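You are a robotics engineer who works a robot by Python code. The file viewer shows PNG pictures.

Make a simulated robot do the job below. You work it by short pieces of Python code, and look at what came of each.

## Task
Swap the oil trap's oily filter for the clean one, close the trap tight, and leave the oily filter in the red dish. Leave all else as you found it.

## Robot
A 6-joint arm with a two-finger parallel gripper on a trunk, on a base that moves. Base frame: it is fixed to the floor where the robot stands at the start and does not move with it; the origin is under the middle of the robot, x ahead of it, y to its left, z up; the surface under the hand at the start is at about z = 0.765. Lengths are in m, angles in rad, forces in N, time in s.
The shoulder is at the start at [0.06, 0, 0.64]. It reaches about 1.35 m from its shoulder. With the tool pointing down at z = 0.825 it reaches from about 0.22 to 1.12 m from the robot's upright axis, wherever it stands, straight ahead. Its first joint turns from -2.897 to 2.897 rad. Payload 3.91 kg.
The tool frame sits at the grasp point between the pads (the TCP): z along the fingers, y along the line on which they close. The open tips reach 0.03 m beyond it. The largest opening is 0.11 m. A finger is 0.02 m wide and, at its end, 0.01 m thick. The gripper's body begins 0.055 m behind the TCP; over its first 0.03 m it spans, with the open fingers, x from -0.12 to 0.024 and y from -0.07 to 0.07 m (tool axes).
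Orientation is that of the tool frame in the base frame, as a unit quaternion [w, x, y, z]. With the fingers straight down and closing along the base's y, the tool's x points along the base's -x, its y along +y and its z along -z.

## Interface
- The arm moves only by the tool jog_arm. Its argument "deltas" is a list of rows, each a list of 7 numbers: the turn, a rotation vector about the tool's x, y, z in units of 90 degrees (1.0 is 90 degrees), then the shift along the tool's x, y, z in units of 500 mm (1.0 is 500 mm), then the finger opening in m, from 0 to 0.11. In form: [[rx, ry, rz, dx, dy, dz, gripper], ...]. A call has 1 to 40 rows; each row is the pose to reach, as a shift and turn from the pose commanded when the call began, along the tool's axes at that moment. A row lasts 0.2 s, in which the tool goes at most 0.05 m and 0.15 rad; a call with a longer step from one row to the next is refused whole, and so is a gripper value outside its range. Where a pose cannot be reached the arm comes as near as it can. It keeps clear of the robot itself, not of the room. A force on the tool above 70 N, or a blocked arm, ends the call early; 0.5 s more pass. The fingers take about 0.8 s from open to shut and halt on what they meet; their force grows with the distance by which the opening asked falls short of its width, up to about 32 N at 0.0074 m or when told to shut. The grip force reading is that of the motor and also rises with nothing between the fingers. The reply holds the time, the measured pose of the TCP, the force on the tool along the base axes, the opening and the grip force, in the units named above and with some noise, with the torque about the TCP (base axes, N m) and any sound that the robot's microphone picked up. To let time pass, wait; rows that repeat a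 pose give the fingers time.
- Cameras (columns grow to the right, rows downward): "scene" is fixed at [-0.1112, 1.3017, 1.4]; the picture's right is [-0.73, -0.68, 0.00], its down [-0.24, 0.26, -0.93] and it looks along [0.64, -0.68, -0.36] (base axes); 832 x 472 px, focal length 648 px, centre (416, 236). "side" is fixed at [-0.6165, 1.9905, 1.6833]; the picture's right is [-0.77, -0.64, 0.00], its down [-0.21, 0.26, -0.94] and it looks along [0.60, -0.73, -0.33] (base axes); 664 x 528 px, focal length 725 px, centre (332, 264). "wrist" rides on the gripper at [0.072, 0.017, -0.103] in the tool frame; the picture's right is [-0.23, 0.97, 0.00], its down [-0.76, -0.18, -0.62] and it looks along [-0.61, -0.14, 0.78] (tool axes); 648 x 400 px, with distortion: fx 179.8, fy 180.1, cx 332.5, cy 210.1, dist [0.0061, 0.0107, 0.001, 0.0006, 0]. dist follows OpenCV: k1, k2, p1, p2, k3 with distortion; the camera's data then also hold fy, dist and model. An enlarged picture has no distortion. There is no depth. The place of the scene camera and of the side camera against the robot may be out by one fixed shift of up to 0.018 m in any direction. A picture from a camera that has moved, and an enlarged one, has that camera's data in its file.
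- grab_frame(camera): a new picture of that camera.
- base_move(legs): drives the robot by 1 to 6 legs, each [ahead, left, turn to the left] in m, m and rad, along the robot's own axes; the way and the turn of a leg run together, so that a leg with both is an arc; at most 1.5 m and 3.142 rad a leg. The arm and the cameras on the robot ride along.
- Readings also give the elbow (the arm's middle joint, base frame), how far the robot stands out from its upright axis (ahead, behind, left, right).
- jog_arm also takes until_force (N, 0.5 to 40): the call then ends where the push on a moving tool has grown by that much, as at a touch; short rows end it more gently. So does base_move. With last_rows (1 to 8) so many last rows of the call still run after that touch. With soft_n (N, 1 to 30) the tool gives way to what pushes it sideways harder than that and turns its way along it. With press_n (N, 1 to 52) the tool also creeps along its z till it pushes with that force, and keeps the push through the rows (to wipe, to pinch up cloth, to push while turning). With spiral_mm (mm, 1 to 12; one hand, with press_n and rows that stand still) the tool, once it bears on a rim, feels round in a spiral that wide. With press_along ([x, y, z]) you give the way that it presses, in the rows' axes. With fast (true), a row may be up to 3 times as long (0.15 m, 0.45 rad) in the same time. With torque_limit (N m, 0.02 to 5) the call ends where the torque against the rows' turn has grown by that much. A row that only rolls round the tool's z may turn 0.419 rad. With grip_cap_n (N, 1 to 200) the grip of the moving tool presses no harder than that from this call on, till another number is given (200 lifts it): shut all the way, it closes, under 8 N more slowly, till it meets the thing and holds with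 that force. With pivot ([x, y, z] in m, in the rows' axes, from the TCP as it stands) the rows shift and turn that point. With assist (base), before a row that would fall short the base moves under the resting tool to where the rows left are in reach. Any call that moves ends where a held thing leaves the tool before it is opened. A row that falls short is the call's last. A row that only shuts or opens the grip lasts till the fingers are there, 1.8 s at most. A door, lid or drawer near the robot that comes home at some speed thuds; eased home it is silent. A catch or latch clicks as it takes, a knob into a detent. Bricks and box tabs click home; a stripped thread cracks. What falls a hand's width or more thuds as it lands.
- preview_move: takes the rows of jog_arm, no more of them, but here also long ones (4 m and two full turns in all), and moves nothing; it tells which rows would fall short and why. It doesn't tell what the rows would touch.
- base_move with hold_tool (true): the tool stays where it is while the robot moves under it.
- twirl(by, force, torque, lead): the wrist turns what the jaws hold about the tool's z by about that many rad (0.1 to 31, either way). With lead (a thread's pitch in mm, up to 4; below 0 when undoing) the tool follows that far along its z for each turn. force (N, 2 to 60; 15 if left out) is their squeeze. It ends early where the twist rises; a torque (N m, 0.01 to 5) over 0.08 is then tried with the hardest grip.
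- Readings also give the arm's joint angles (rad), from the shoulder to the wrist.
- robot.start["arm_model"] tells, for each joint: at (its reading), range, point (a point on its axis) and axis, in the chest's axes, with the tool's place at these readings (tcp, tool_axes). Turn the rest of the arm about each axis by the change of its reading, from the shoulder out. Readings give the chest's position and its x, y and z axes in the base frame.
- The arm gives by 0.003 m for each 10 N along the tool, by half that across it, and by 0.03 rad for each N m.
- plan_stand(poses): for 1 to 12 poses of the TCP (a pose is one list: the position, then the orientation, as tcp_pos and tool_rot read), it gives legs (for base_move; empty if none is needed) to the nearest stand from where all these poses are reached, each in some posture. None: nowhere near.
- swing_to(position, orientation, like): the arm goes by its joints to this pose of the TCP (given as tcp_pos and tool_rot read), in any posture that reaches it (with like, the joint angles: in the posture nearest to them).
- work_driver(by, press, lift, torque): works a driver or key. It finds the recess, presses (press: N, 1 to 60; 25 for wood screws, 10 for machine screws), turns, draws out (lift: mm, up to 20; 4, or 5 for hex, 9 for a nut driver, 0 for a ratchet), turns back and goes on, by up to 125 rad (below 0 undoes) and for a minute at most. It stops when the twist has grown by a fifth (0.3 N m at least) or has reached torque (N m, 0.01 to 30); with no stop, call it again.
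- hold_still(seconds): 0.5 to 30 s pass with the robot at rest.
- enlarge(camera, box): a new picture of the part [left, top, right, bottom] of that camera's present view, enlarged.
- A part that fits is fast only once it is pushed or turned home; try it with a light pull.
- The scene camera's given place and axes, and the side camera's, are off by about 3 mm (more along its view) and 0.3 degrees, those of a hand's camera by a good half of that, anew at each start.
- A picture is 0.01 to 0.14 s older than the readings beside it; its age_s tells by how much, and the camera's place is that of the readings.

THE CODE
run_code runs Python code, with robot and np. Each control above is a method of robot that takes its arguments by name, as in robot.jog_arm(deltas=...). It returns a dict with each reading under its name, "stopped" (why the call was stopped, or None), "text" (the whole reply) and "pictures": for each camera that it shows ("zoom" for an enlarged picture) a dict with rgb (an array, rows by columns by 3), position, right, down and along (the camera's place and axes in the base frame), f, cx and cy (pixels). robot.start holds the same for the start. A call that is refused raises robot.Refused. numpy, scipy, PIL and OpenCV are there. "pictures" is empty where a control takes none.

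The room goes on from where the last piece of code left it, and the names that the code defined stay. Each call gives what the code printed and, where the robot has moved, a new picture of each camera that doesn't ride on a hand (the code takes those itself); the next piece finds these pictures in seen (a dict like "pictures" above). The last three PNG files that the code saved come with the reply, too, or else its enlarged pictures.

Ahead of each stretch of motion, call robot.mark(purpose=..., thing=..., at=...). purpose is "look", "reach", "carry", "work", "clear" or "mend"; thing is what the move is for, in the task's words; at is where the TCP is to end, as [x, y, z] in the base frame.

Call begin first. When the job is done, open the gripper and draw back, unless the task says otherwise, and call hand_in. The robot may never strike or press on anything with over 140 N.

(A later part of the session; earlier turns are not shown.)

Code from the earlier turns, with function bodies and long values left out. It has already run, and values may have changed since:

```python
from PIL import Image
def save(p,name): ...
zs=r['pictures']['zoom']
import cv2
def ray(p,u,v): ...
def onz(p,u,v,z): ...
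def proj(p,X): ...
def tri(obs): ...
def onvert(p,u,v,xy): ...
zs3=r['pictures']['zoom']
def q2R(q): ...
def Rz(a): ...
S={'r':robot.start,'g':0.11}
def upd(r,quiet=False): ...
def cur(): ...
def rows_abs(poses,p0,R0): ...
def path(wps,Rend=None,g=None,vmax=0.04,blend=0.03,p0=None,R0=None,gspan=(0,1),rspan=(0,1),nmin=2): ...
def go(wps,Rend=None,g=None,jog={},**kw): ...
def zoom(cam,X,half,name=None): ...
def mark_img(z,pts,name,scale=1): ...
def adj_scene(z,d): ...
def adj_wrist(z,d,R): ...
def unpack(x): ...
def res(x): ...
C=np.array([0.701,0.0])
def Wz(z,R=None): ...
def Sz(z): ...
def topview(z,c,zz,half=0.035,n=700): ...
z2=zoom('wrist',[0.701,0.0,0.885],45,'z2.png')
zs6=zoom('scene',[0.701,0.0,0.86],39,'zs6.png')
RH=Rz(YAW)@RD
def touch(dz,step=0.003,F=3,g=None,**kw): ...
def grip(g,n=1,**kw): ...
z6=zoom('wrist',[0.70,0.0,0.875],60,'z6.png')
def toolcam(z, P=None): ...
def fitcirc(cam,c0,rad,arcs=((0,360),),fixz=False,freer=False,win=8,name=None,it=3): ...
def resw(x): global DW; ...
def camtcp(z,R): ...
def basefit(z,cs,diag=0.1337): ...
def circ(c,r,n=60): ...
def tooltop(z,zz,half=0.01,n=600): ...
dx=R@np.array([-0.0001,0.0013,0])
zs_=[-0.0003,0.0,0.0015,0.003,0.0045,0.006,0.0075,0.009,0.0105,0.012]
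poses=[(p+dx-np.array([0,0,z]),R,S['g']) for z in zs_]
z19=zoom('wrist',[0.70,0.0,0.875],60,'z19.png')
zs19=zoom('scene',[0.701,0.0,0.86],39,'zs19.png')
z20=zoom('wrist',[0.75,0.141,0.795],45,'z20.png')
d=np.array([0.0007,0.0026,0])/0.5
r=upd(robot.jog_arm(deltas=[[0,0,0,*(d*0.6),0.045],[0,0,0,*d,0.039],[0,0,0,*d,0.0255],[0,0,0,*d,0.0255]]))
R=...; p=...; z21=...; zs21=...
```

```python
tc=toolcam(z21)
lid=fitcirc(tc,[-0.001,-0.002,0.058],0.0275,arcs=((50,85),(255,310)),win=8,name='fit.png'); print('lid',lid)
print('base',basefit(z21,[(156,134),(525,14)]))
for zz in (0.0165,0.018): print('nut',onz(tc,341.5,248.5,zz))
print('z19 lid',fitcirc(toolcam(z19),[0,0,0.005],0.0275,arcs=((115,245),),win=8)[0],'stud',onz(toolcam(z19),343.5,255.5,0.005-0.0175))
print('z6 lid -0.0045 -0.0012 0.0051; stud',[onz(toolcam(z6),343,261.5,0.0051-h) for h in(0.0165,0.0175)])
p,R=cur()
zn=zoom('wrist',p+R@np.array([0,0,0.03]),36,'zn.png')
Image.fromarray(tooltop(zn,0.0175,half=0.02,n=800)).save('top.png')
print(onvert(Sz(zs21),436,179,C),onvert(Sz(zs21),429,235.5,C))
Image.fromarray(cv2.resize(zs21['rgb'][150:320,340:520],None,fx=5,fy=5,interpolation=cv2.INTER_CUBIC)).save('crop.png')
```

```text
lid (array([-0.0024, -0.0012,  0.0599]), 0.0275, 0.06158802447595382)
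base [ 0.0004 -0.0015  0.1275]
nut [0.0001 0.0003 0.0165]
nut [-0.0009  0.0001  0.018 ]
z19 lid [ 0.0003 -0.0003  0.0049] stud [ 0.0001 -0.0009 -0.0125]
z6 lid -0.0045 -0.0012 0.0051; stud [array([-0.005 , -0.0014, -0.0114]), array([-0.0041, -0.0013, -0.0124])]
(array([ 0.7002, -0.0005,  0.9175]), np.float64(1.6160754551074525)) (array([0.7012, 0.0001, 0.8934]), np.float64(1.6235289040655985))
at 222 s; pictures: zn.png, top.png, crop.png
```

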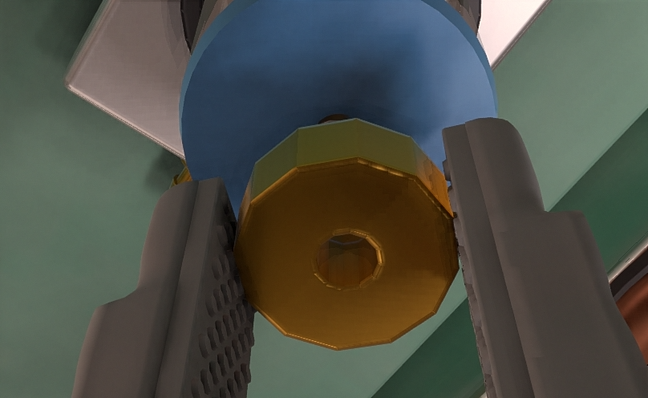

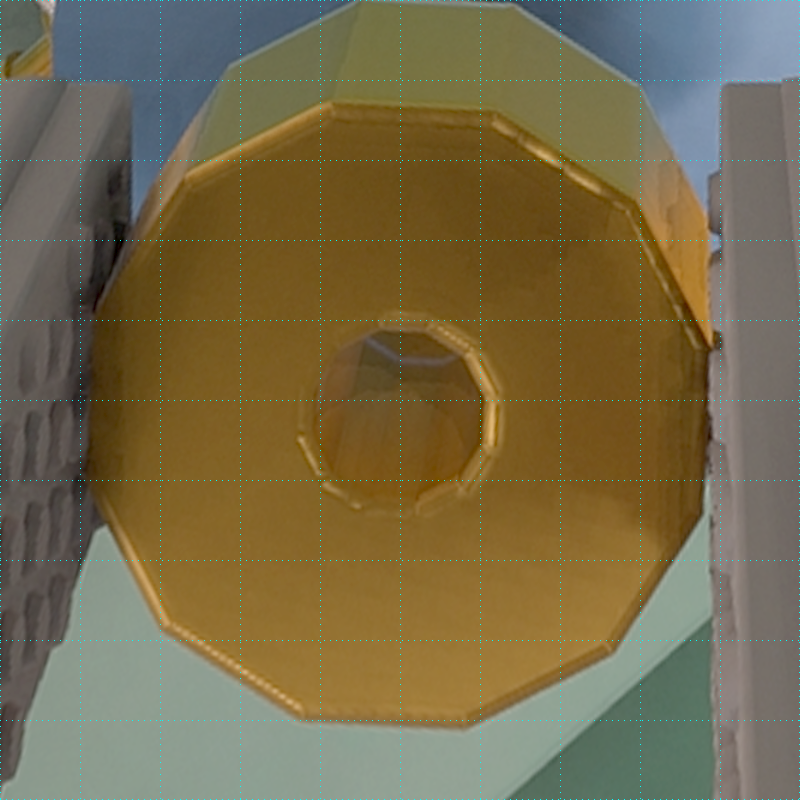

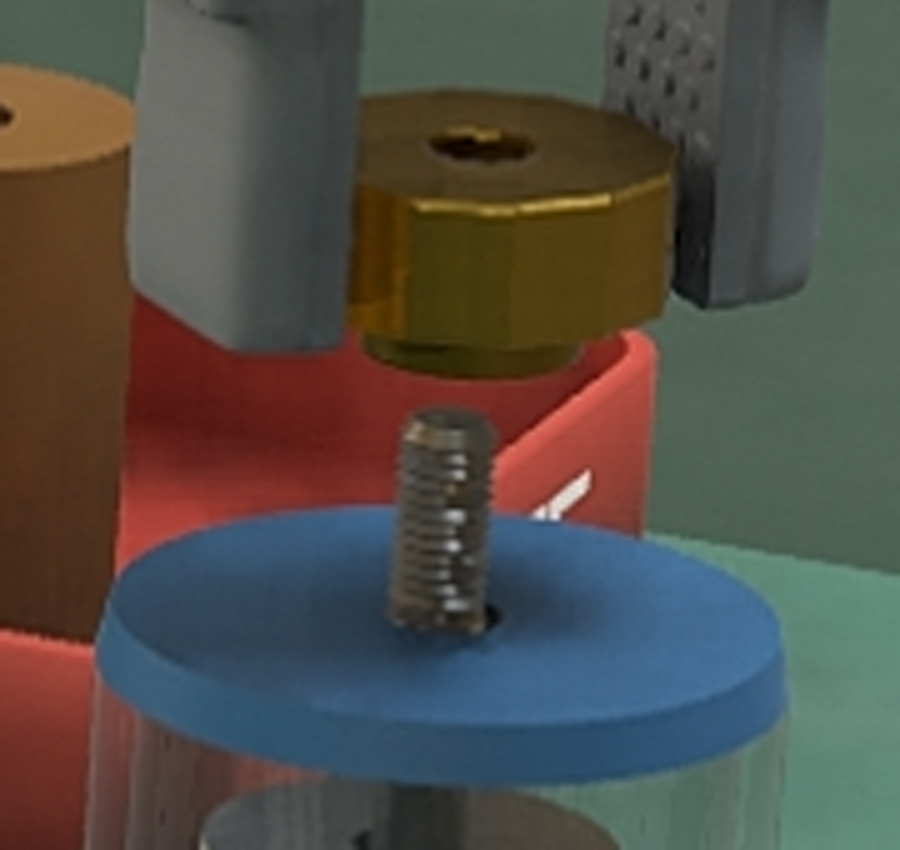

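```python
p,R=cur()
dx=R@np.array([-0.0014,-0.0018,0])
zs_=[0.0005,0.001]+list(np.arange(0.002,0.0221,0.0015))
poses=[(p+dx*(0.6 if i==0 else 1)-np.array([0,0,z]),R,S['g']) for i,z in enumerate(zs_)]
r=upd(robot.jog_arm(deltas=rows_abs(poses,p,R),until_force=5))
p,R=cur()
z22=zoom('wrist',p+R@np.array([0,0,0.035]),55,'z22.png')
zs22=zoom('scene',[0.701,0.0,0.89],39,'zs22.png')
print(fitcirc(toolcam(z22),[-0.001,0,0.045],0.0275,arcs=((40,70),(270,320)),win=12))
```

```text
t 224.4 pos [0.7011 0.0006 0.9276] rv [0.0054 0.     2.6259] F [1.3, -0.3, -1.0] T [-0.05, -0.03, -0.01] w 0.031 gf 19.2 q7 -2.625 stopped stopped in row 9: the force on the tool changed by as much as was asked; the commanded pose now lies on the row's line, as far along as the tool got
    ["joints allow a turn about the tool's z of: [5.585, -0.349]", "stopped in row 9: the force on the tool changed by as much as was asked; the commanded pose now lies on the row's line, as far along as the tool got"]
(array([-0.0009,  0.0015,  0.0537]), 0.0275, 0.04524664755769375)
at 224 s; pictures: scene, side, z22.png, zs22.png
```

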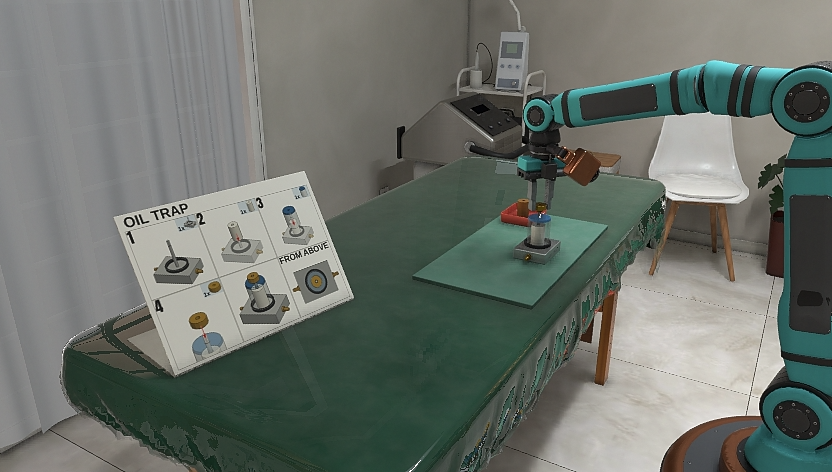

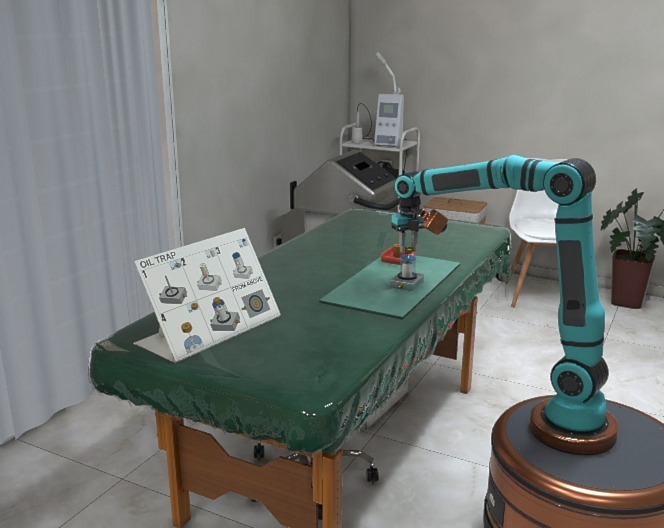

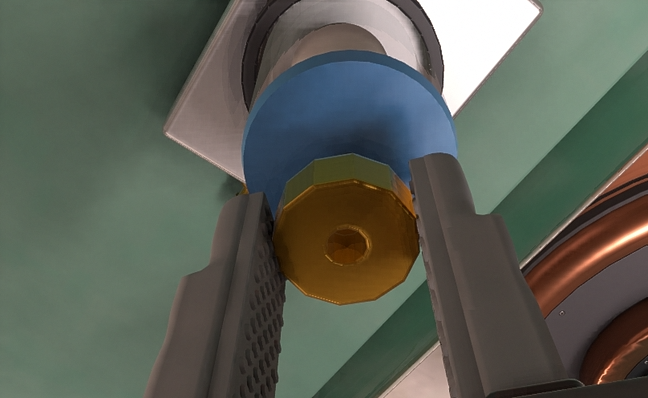

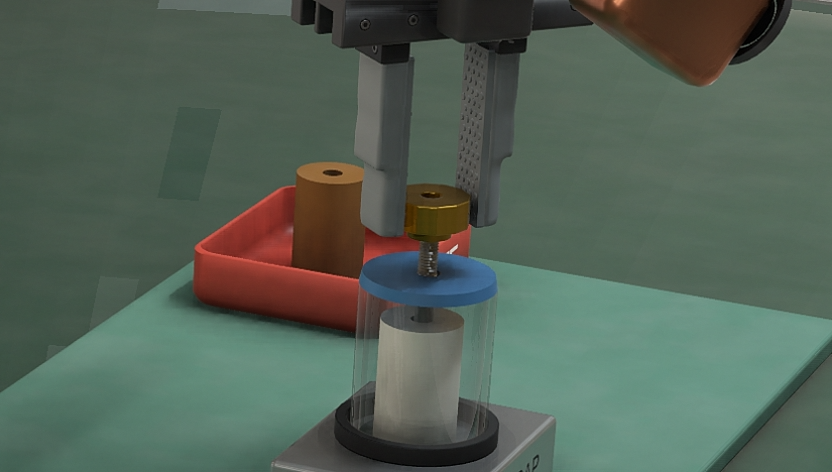

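```python
Image.fromarray(cv2.resize(zs22['rgb'][150:320,340:520],None,fx=5,fy=5,interpolation=cv2.INTER_CUBIC)).save('crop.png')
print(onvert(Sz(zs22),430.7,195,C))
print('base',basefit(z22,[(163,130),(544,8)]))
zn=zoom('wrist',p+R@np.array([0,0,0.03]),36,'zn.png')
Image.fromarray(tooltop(zn,0.0171,half=0.02,n=800)).save('top.png')
```

```text
(array([0.7016, 0.0004, 0.9106]), np.float64(1.618170743559202))
base [0.0022 0.0014 0.1213]
at 224 s; pictures: crop.png, zn.png, top.png
```

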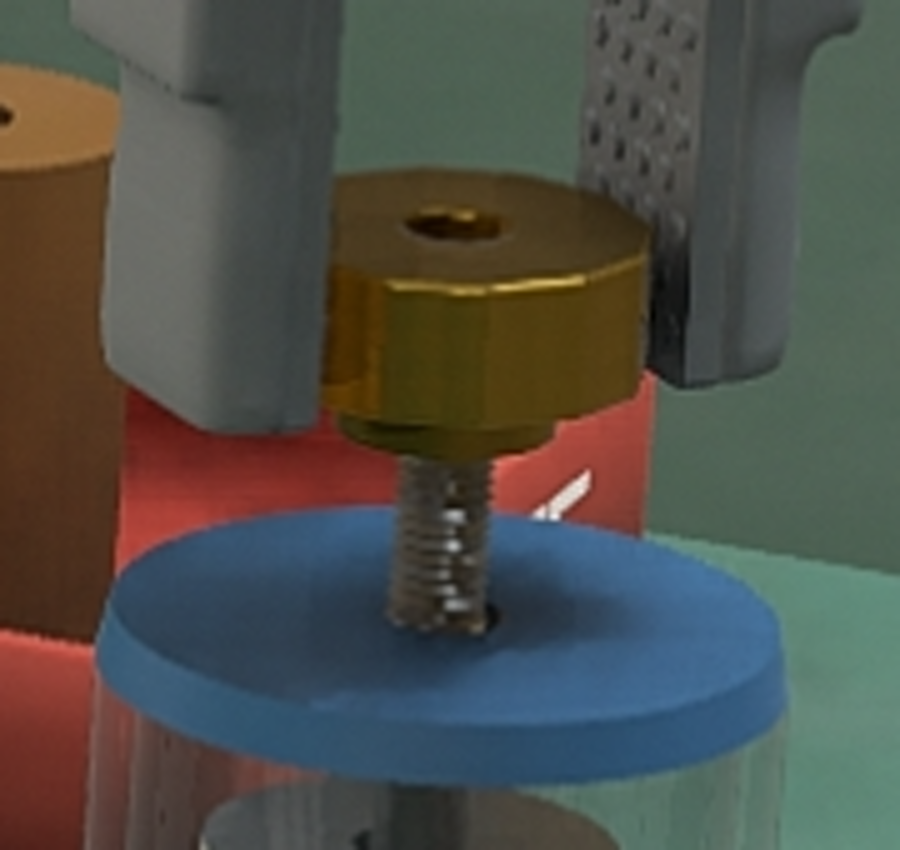

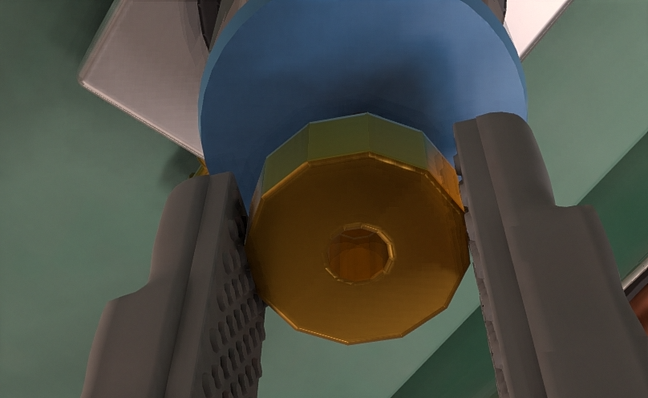

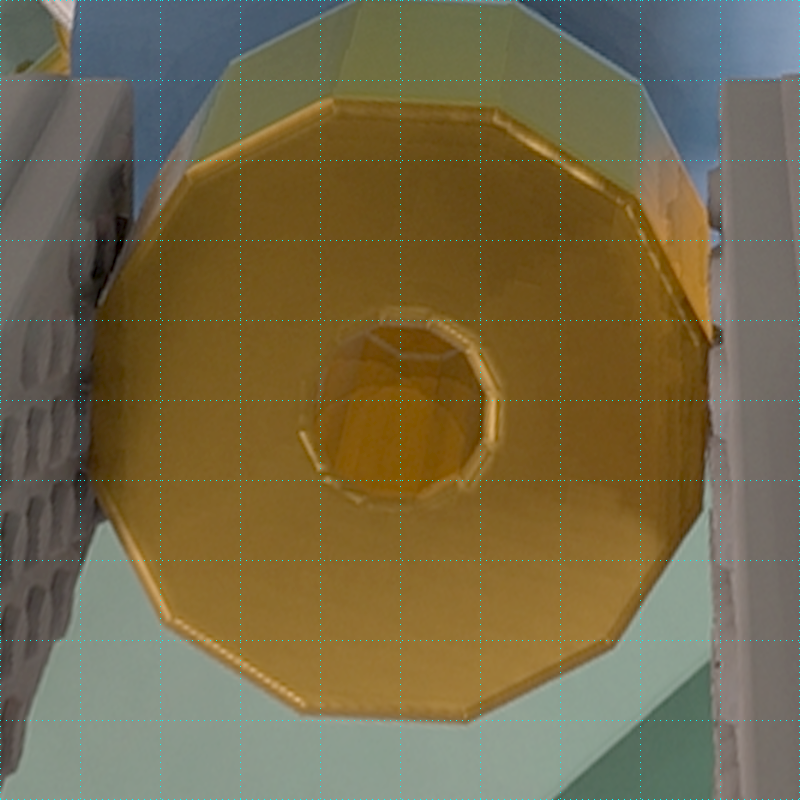

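```python
p,R=cur()
dx=R@np.array([0.0002,0.0005,0])
zs_=[0.0]+list(np.arange(0.001,0.0151,0.00125))
poses=[(p+dx-np.array([0,0,z]),R,S['g']) for i,z in enumerate(zs_)]
r=upd(robot.jog_arm(deltas=rows_abs(poses,p,R),until_force=7))
p,R=cur()
z22=zoom('wrist',p+R@np.array([0,0,0.035]),55,'z22.png')
zs22=zoom('scene',[0.701,0.0,0.89],39,'zs22.png')
print(fitcirc(toolcam(z22),[-0.001,0,0.045],0.0275,arcs=((40,70),(270,320)),win=12))
Image.fromarray(cv2.resize(zs22['rgb'][150:320,340:520],None,fx=5,fy=5,interpolation=cv2.INTER_CUBIC)).save('crop.png')
```

```text
t 226.0 pos [0.7004 0.001  0.9265] rv [0.0054 0.     2.6259] F [0.8, -1.0, -1.6] T [-0.02, -0.04, 0.0] w 0.031 gf 19.1 q7 -2.627 stopped stopped in row 5: the force on the tool changed by as much as was asked; the commanded pose now lies on the row's line, as far along as the tool got
    ["joints allow a turn about the tool's z of: [5.585, -0.349]", "stopped in row 5: the force on the tool changed by as much as was asked; the commanded pose now lies on the row's line, as far along as the tool got"]
(array([-0.0012,  0.0007,  0.0525]), 0.0275, 0.03872410084517636)
at 226 s; pictures: scene, side, z22.png, zs22.png, crop.png
```

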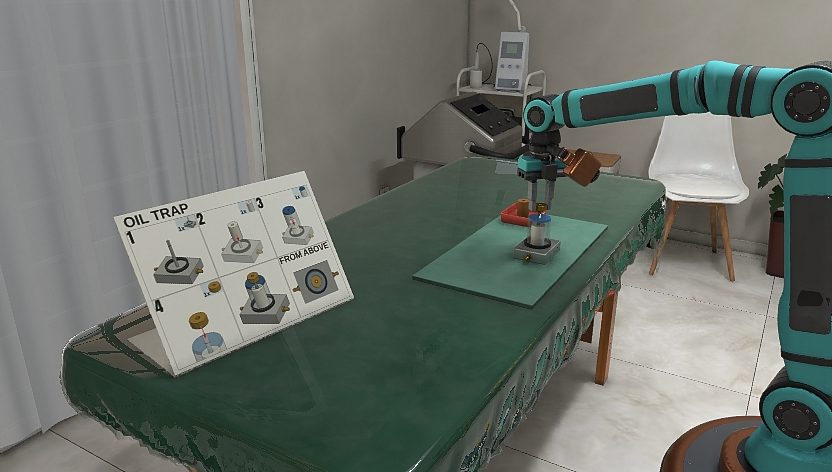

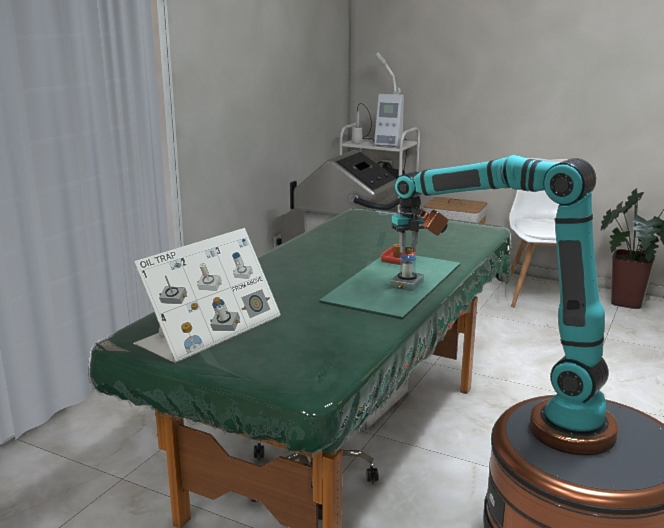

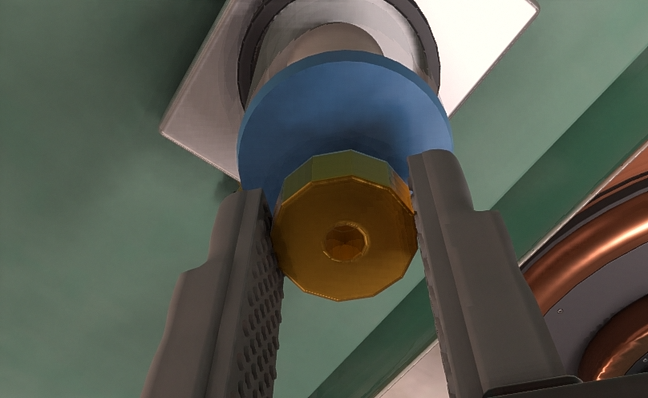

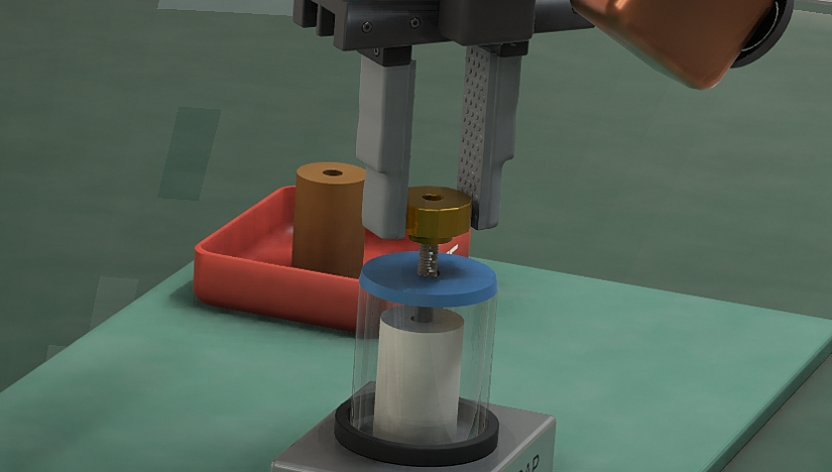

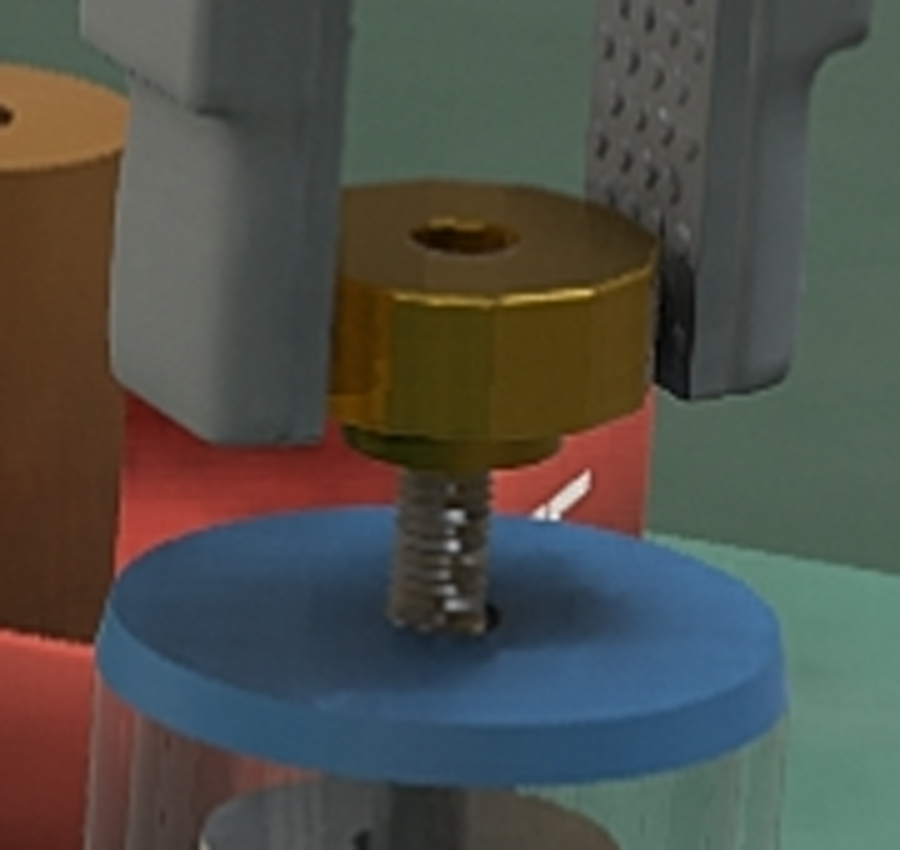

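```python
robot.mark(purpose='work',thing='nut of the oil trap',at=[0.70,0.001,0.917])
r=upd(robot.jog_arm(deltas=[[0,0,0,0,0,0,S['g']]]*4,press_n=8,spiral_mm=1.5))
p,R=cur()
z22=zoom('wrist',p+R@np.array([0,0,0.035]),55,'z22.png')
zs22=zoom('scene',[0.701,0.0,0.89],39,'zs22.png')
print(fitcirc(toolcam(z22),[-0.001,0,0.045],0.0275,arcs=((40,70),(270,320)),win=12))
Image.fromarray(cv2.resize(zs22['rgb'][150:320,340:520],None,fx=5,fy=5,interpolation=cv2.INTER_CUBIC)).save('crop.png')
```

```text
t 245.1 pos [ 0.7018 -0.0003  0.9149] rv [ 0.0055 -0.0055  2.6424] F [-0.7, -0.9, 7.8] T [-0.03, -0.02, -0.03] w 0.031 gf 18.3 q7 -2.644 stopped None
    ['mean force: [1.23, -1.81, 6.59]', "joints allow a turn about the tool's z of: [5.585, -0.349]", 'the tool went since the first touch: [0.0, 0.0, -0.0002]']
(array([0.0006, 0.002 , 0.0378]), 0.0275, 0.2766409210855809)
at 245 s; pictures: scene, side, z22.png, zs22.png, crop.png
```

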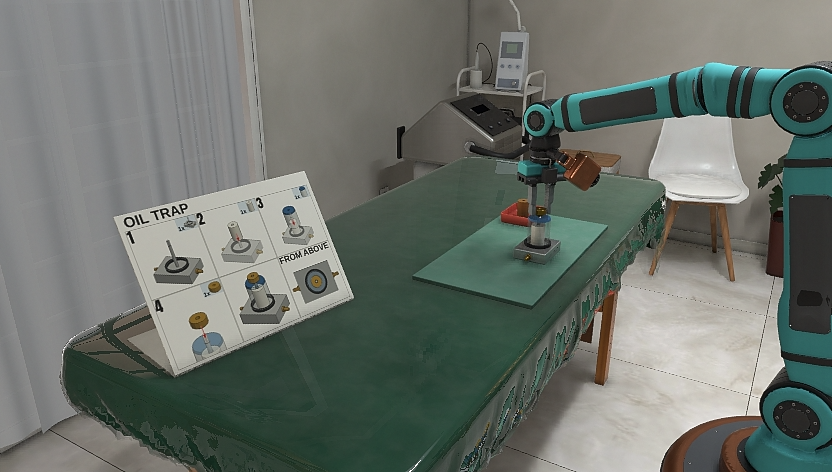

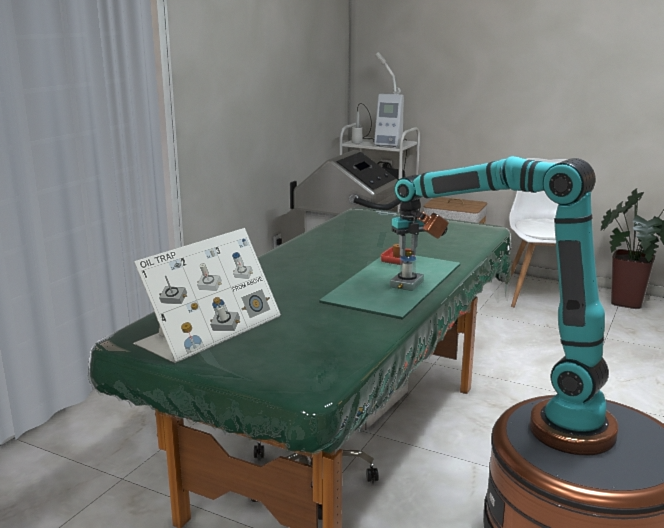

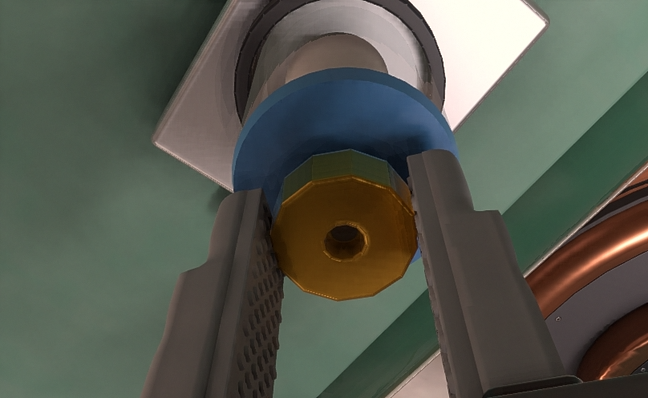

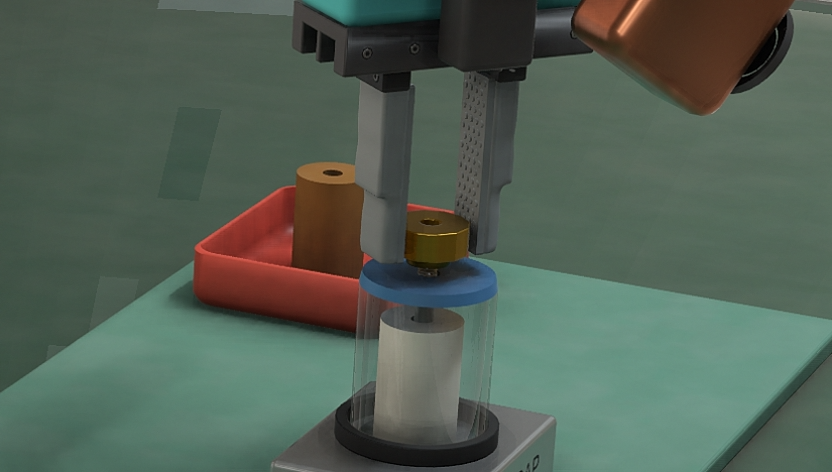

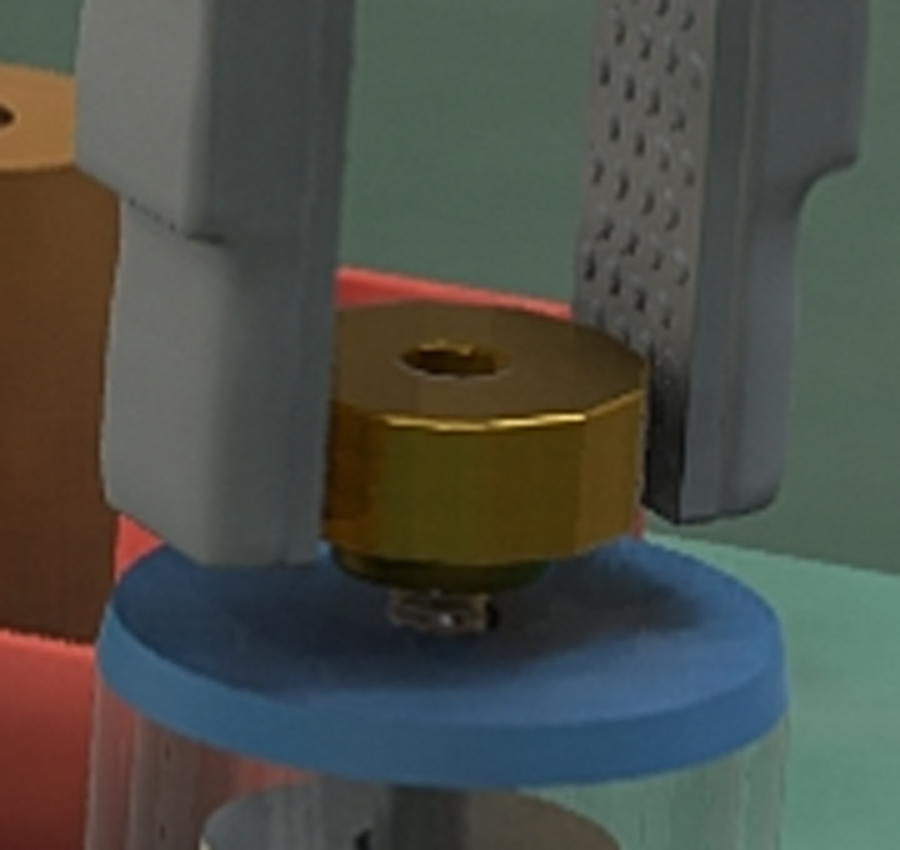

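```python
print(onvert(Sz(zs22),430.5,222,C))
robot.mark(purpose='work',thing='nut of the oil trap',at=[0.701,0.0,0.914])
angs=np.linspace(0,5.24,19)[1:]
r=upd(robot.jog_arm(deltas=[[0,0,a/(np.pi/2),0,0,0,S['g']] for a in angs],press_n=6,torque_limit=0.35))
p,R=cur()
z23=zoom('wrist',p+R@np.array([0,0,0.035]),55,'z23.png')
zs23=zoom('scene',[0.701,0.0,0.89],39,'zs23.png')
Image.fromarray(cv2.resize(zs23['rgb'][150:320,340:520],None,fx=5,fy=5,interpolation=cv2.INTER_CUBIC)).save('crop.png')
```

```text
(array([ 0.701 , -0.    ,  0.8992]), np.float64(1.621712259825922))
t 249.6 pos [0.7005 0.0004 0.9151] rv [-0.      0.0027 -2.6114] F [-4.5, -0.3, 3.2] T [-0.03, -0.04, 0.04] w 0.031 gf 19.2 q7 2.609 stopped None
    ["joints allow a turn about the tool's z of: [0.349, -5.585]"]
at 250 s; pictures: scene, side, z23.png, zs23.png, crop.png
```

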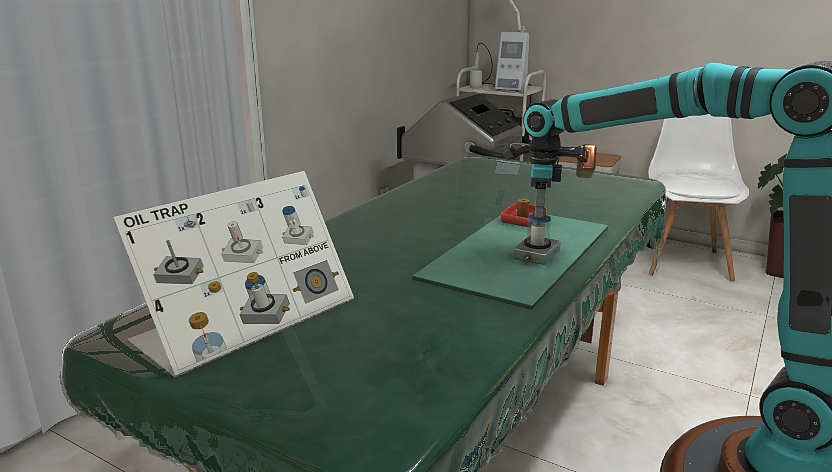

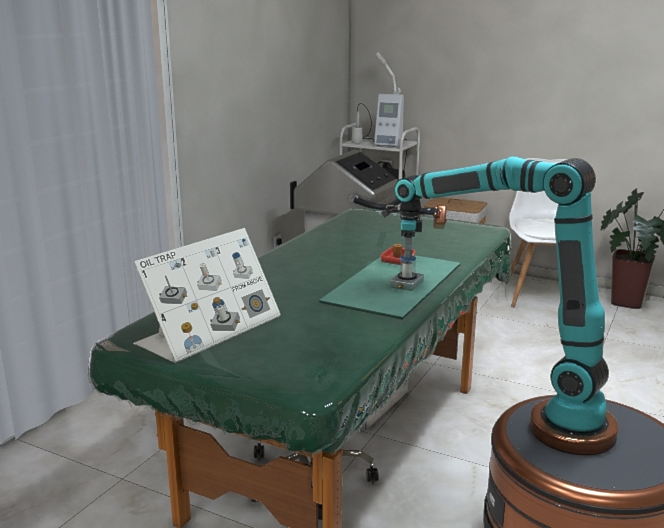

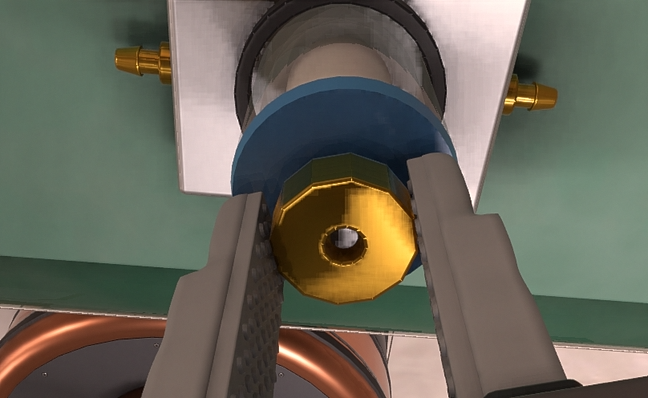

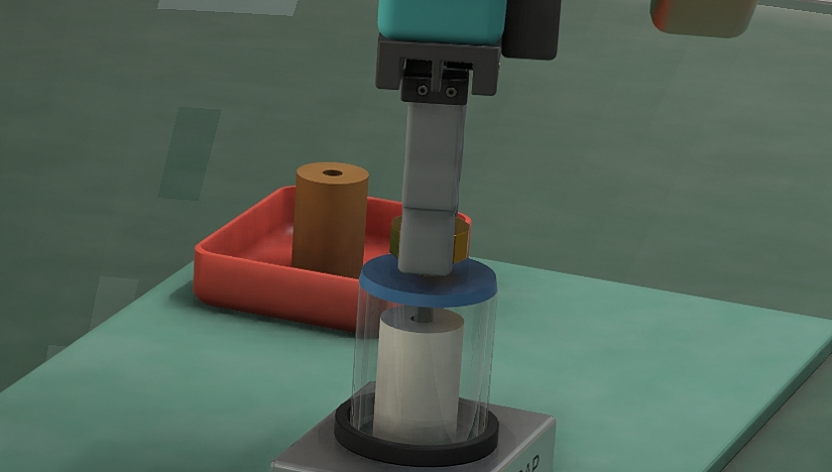

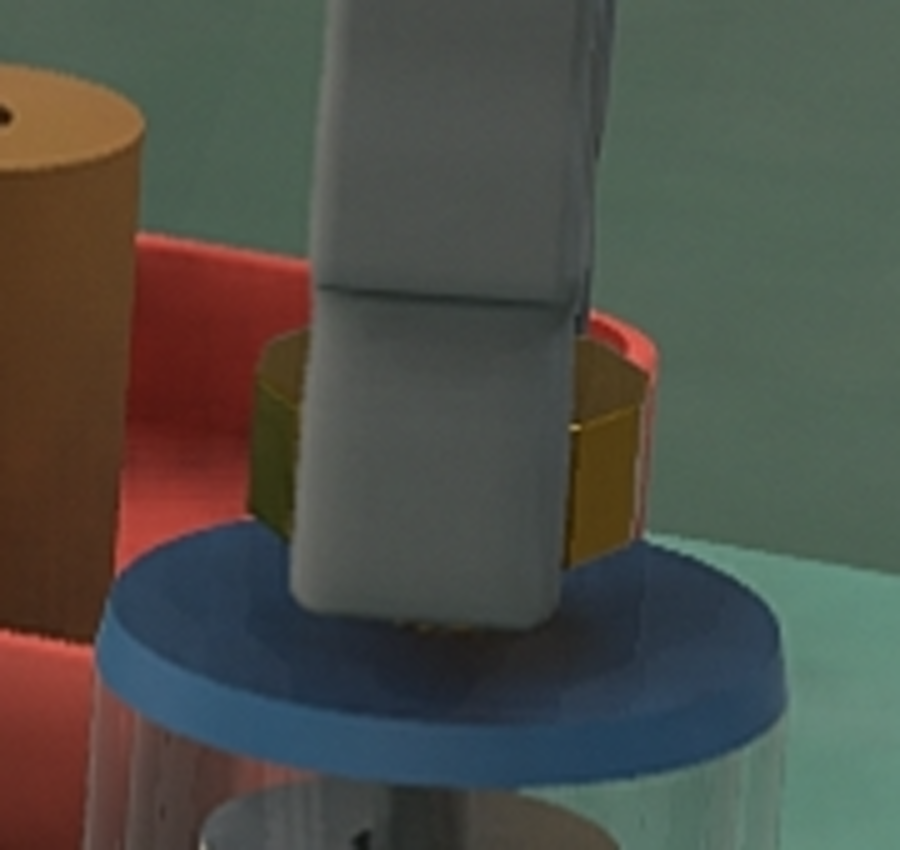

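```python
robot.mark(purpose='work',thing='nut of the oil trap',at=[0.701,0.0,0.910])
r=upd(robot.twirl(by=31,force=20,torque=0.6,lead=1.25)); S['g']=r['gripper_width']
p,R=cur()
z24=zoom('wrist',p+R@np.array([0,0,0.035]),55,'z24.png')
zs24=zoom('scene',[0.701,0.0,0.89],39,'zs24.png')
Image.fromarray(cv2.resize(zs24['rgb'][150:320,340:520],None,fx=5,fy=5,interpolation=cv2.INTER_CUBIC)).save('crop.png')
```

```text
t 316.3 pos [0.6984 0.0007 0.9102] rv [ 0.0054 -0.     -2.6157] F [0.1, 0.0, -0.5] T [0.01, 0.0, 0.05] w 0.0481 gf 0.1 q7 2.616 stopped None
    ['mean force: [0.5, 0.08, 0.32]', 'fingers rolled: 18.85', 'strokes: 7']
at 316 s; pictures: scene, side, z24.png, zs24.png, crop.png
```

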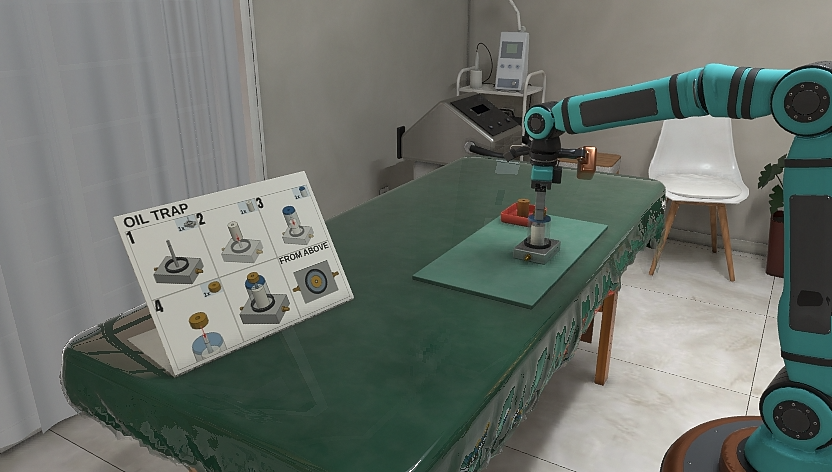

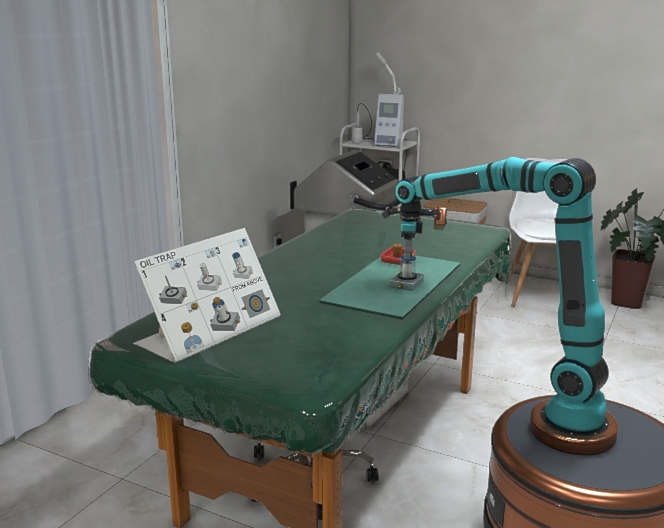

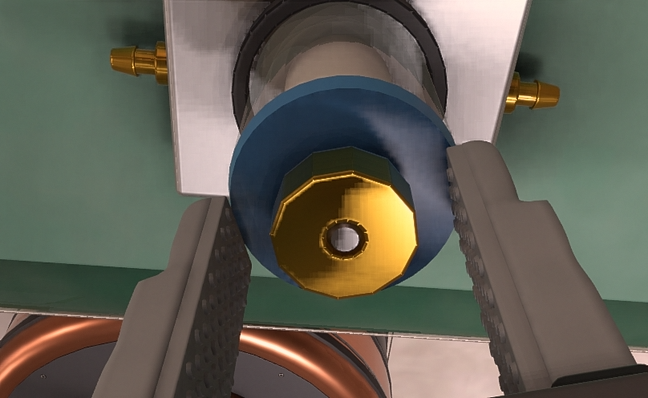

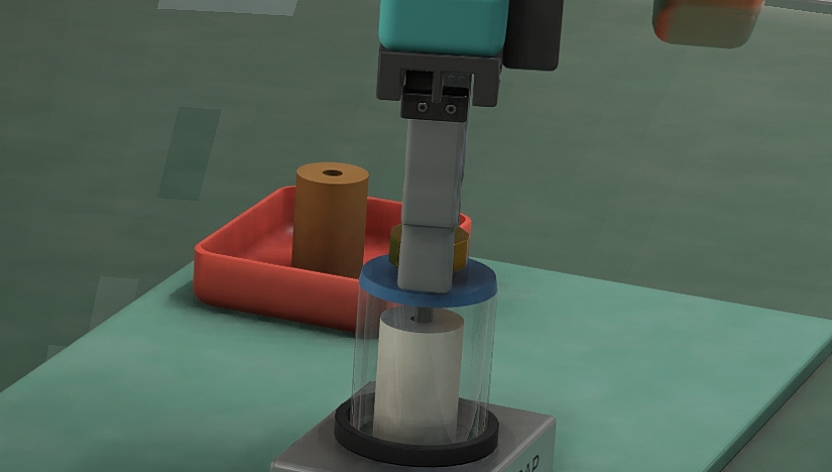

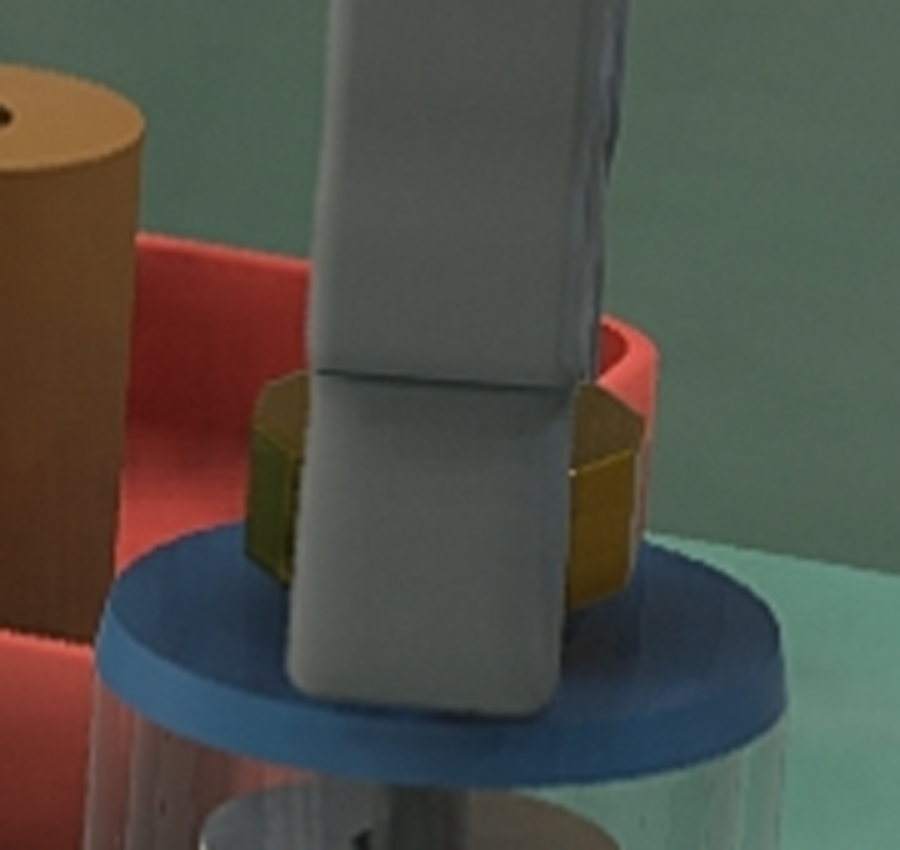

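```python
r=upd(robot.twirl(by=9,force=20,torque=0.6,lead=1.25)); S['g']=r['gripper_width']
print(r['text'])
p,R=cur()
z25=zoom('wrist',p+R@np.array([0,0,0.025]),45,'z25.png')
zs25=zoom('scene',[0.701,0.0,0.89],39,'zs25.png')
Image.fromarray(cv2.resize(zs25['rgb'][150:320,340:520],None,fx=5,fy=5,interpolation=cv2.INTER_CUBIC)).save('crop.png')
```

```text
t 349.1 pos [0.6987 0.0006 0.9098] rv [0.002 0.002 0.052] F [0.6, -0.8, 0.1] T [0.02, -0.02, 0.01] w 0.0481 gf 0.2 q7 -0.052 stopped it turns too hard, or the strokes slip, at about 0.43 N m
    ['mean force: [0.59, 0.02, 0.03]', 'fingers rolled: 3.264', 'strokes: 4', 'stopped: it turns too hard, or the strokes slip, at about 0.43 N m']
time: 349.1
tcp_pos: [0.6987, 0.0006, 0.9098]
tool_rot: [-0.001, -0.026, 1.0, 0.001]
force: [0.6, -0.8, 0.1]
mean force: [0.59, 0.02, 0.03]
wrist_torque: [0.02, -0.02, 0.01]
gripper_width: 0.0481
gripper_force: 0.2
joint angles: [0.0, 0.087, 0.0, 1.766, 0.002, 1.286, -0.052]
elbow: [0.1611, -0.0005, 1.2256]
robot x, y, heading: [0.0007, -0.0015, 0.004]
stands out: [0.823, 0.305, 0.305, 0.305]
chest position: [0.0616, -0.0003, 0.6403]
chest axes: [[1.0, 0.0, -0.0034], [0.0, 1.0, 0.0], [0.0034, 0.0, 1.0]]
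fingers rolled: 3.264
strokes: 4
stopped: it turns too hard, or the strokes slip, at about 0.43 N m
at 349 s; pictures: scene, side, z25.png, zs25.png, crop.png
```

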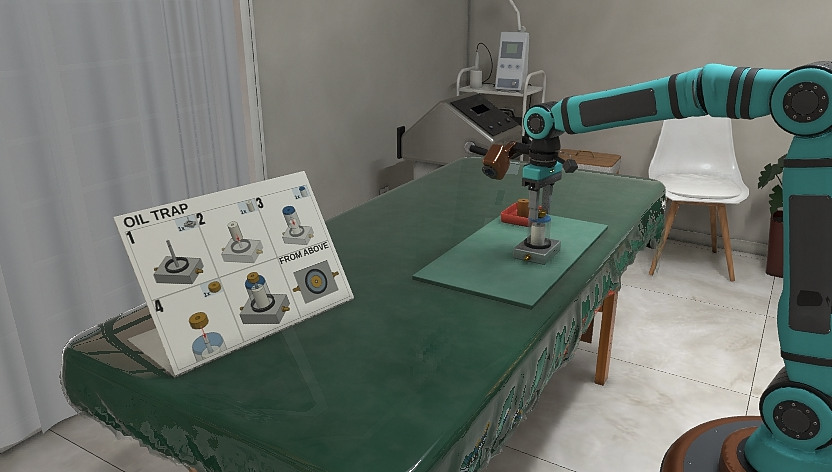

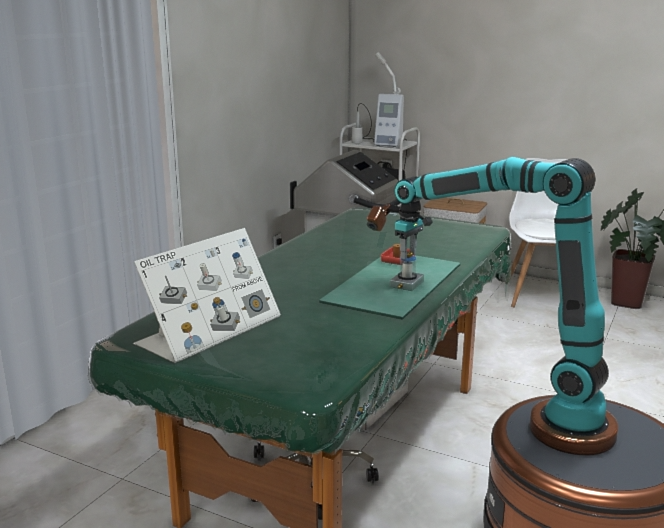

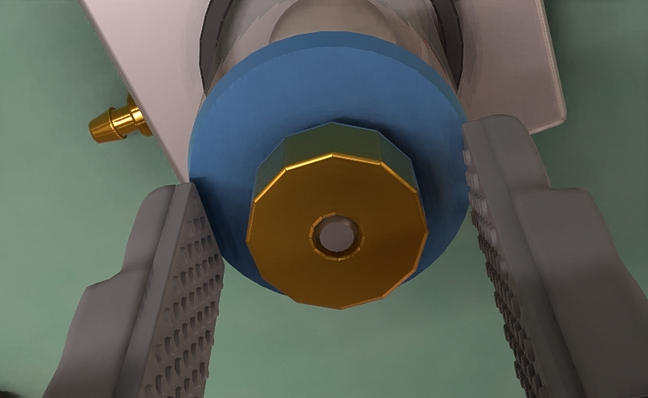

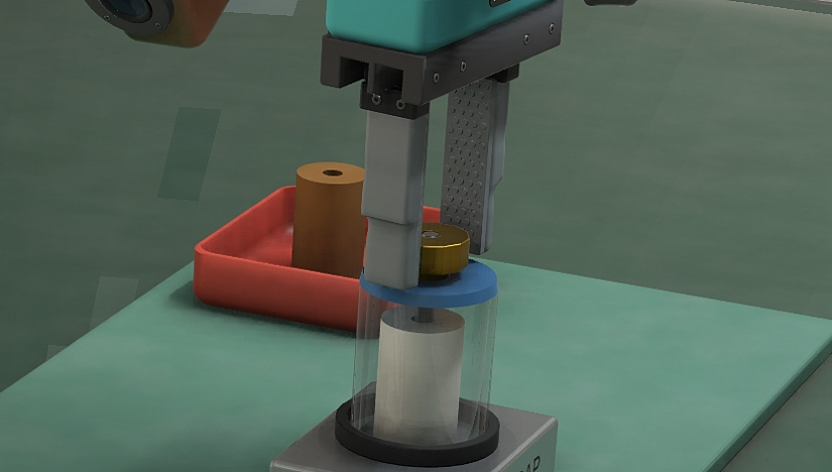

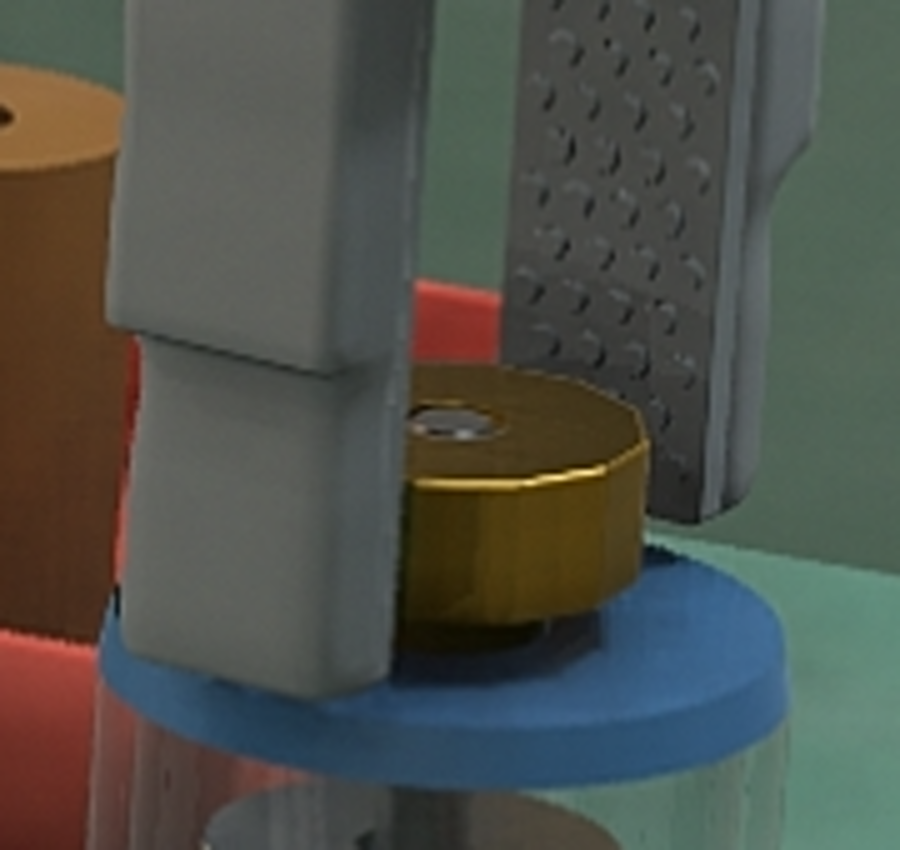

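```python
zA=robot.enlarge(camera='scene',box=[522,203,558,255])['pictures']['zoom']
zB=robot.enlarge(camera='scene',box=[490,200,590,290])['pictures']['zoom']
Image.fromarray(np.hstack([cv2.resize(z['rgb'][30:230,290:530],None,fx=3,fy=3,interpolation=cv2.INTER_CUBIC) for z in(zs3,zA)])).save('cmpA.png')
Image.fromarray(np.hstack([cv2.resize(z['rgb'][170:350,260:540],None,fx=2.6,fy=2.6,interpolation=cv2.INTER_CUBIC) for z in(zs,zB)])).save('cmpB.png')
Image.fromarray(np.hstack([tooltop(z2,0.0136,half=0.02,n=700),tooltop(z25,0.0160,half=0.02,n=700)])).save('cmpC.png')
```

```text
at 349 s; pictures: cmpA.png, cmpB.png, cmpC.png
```

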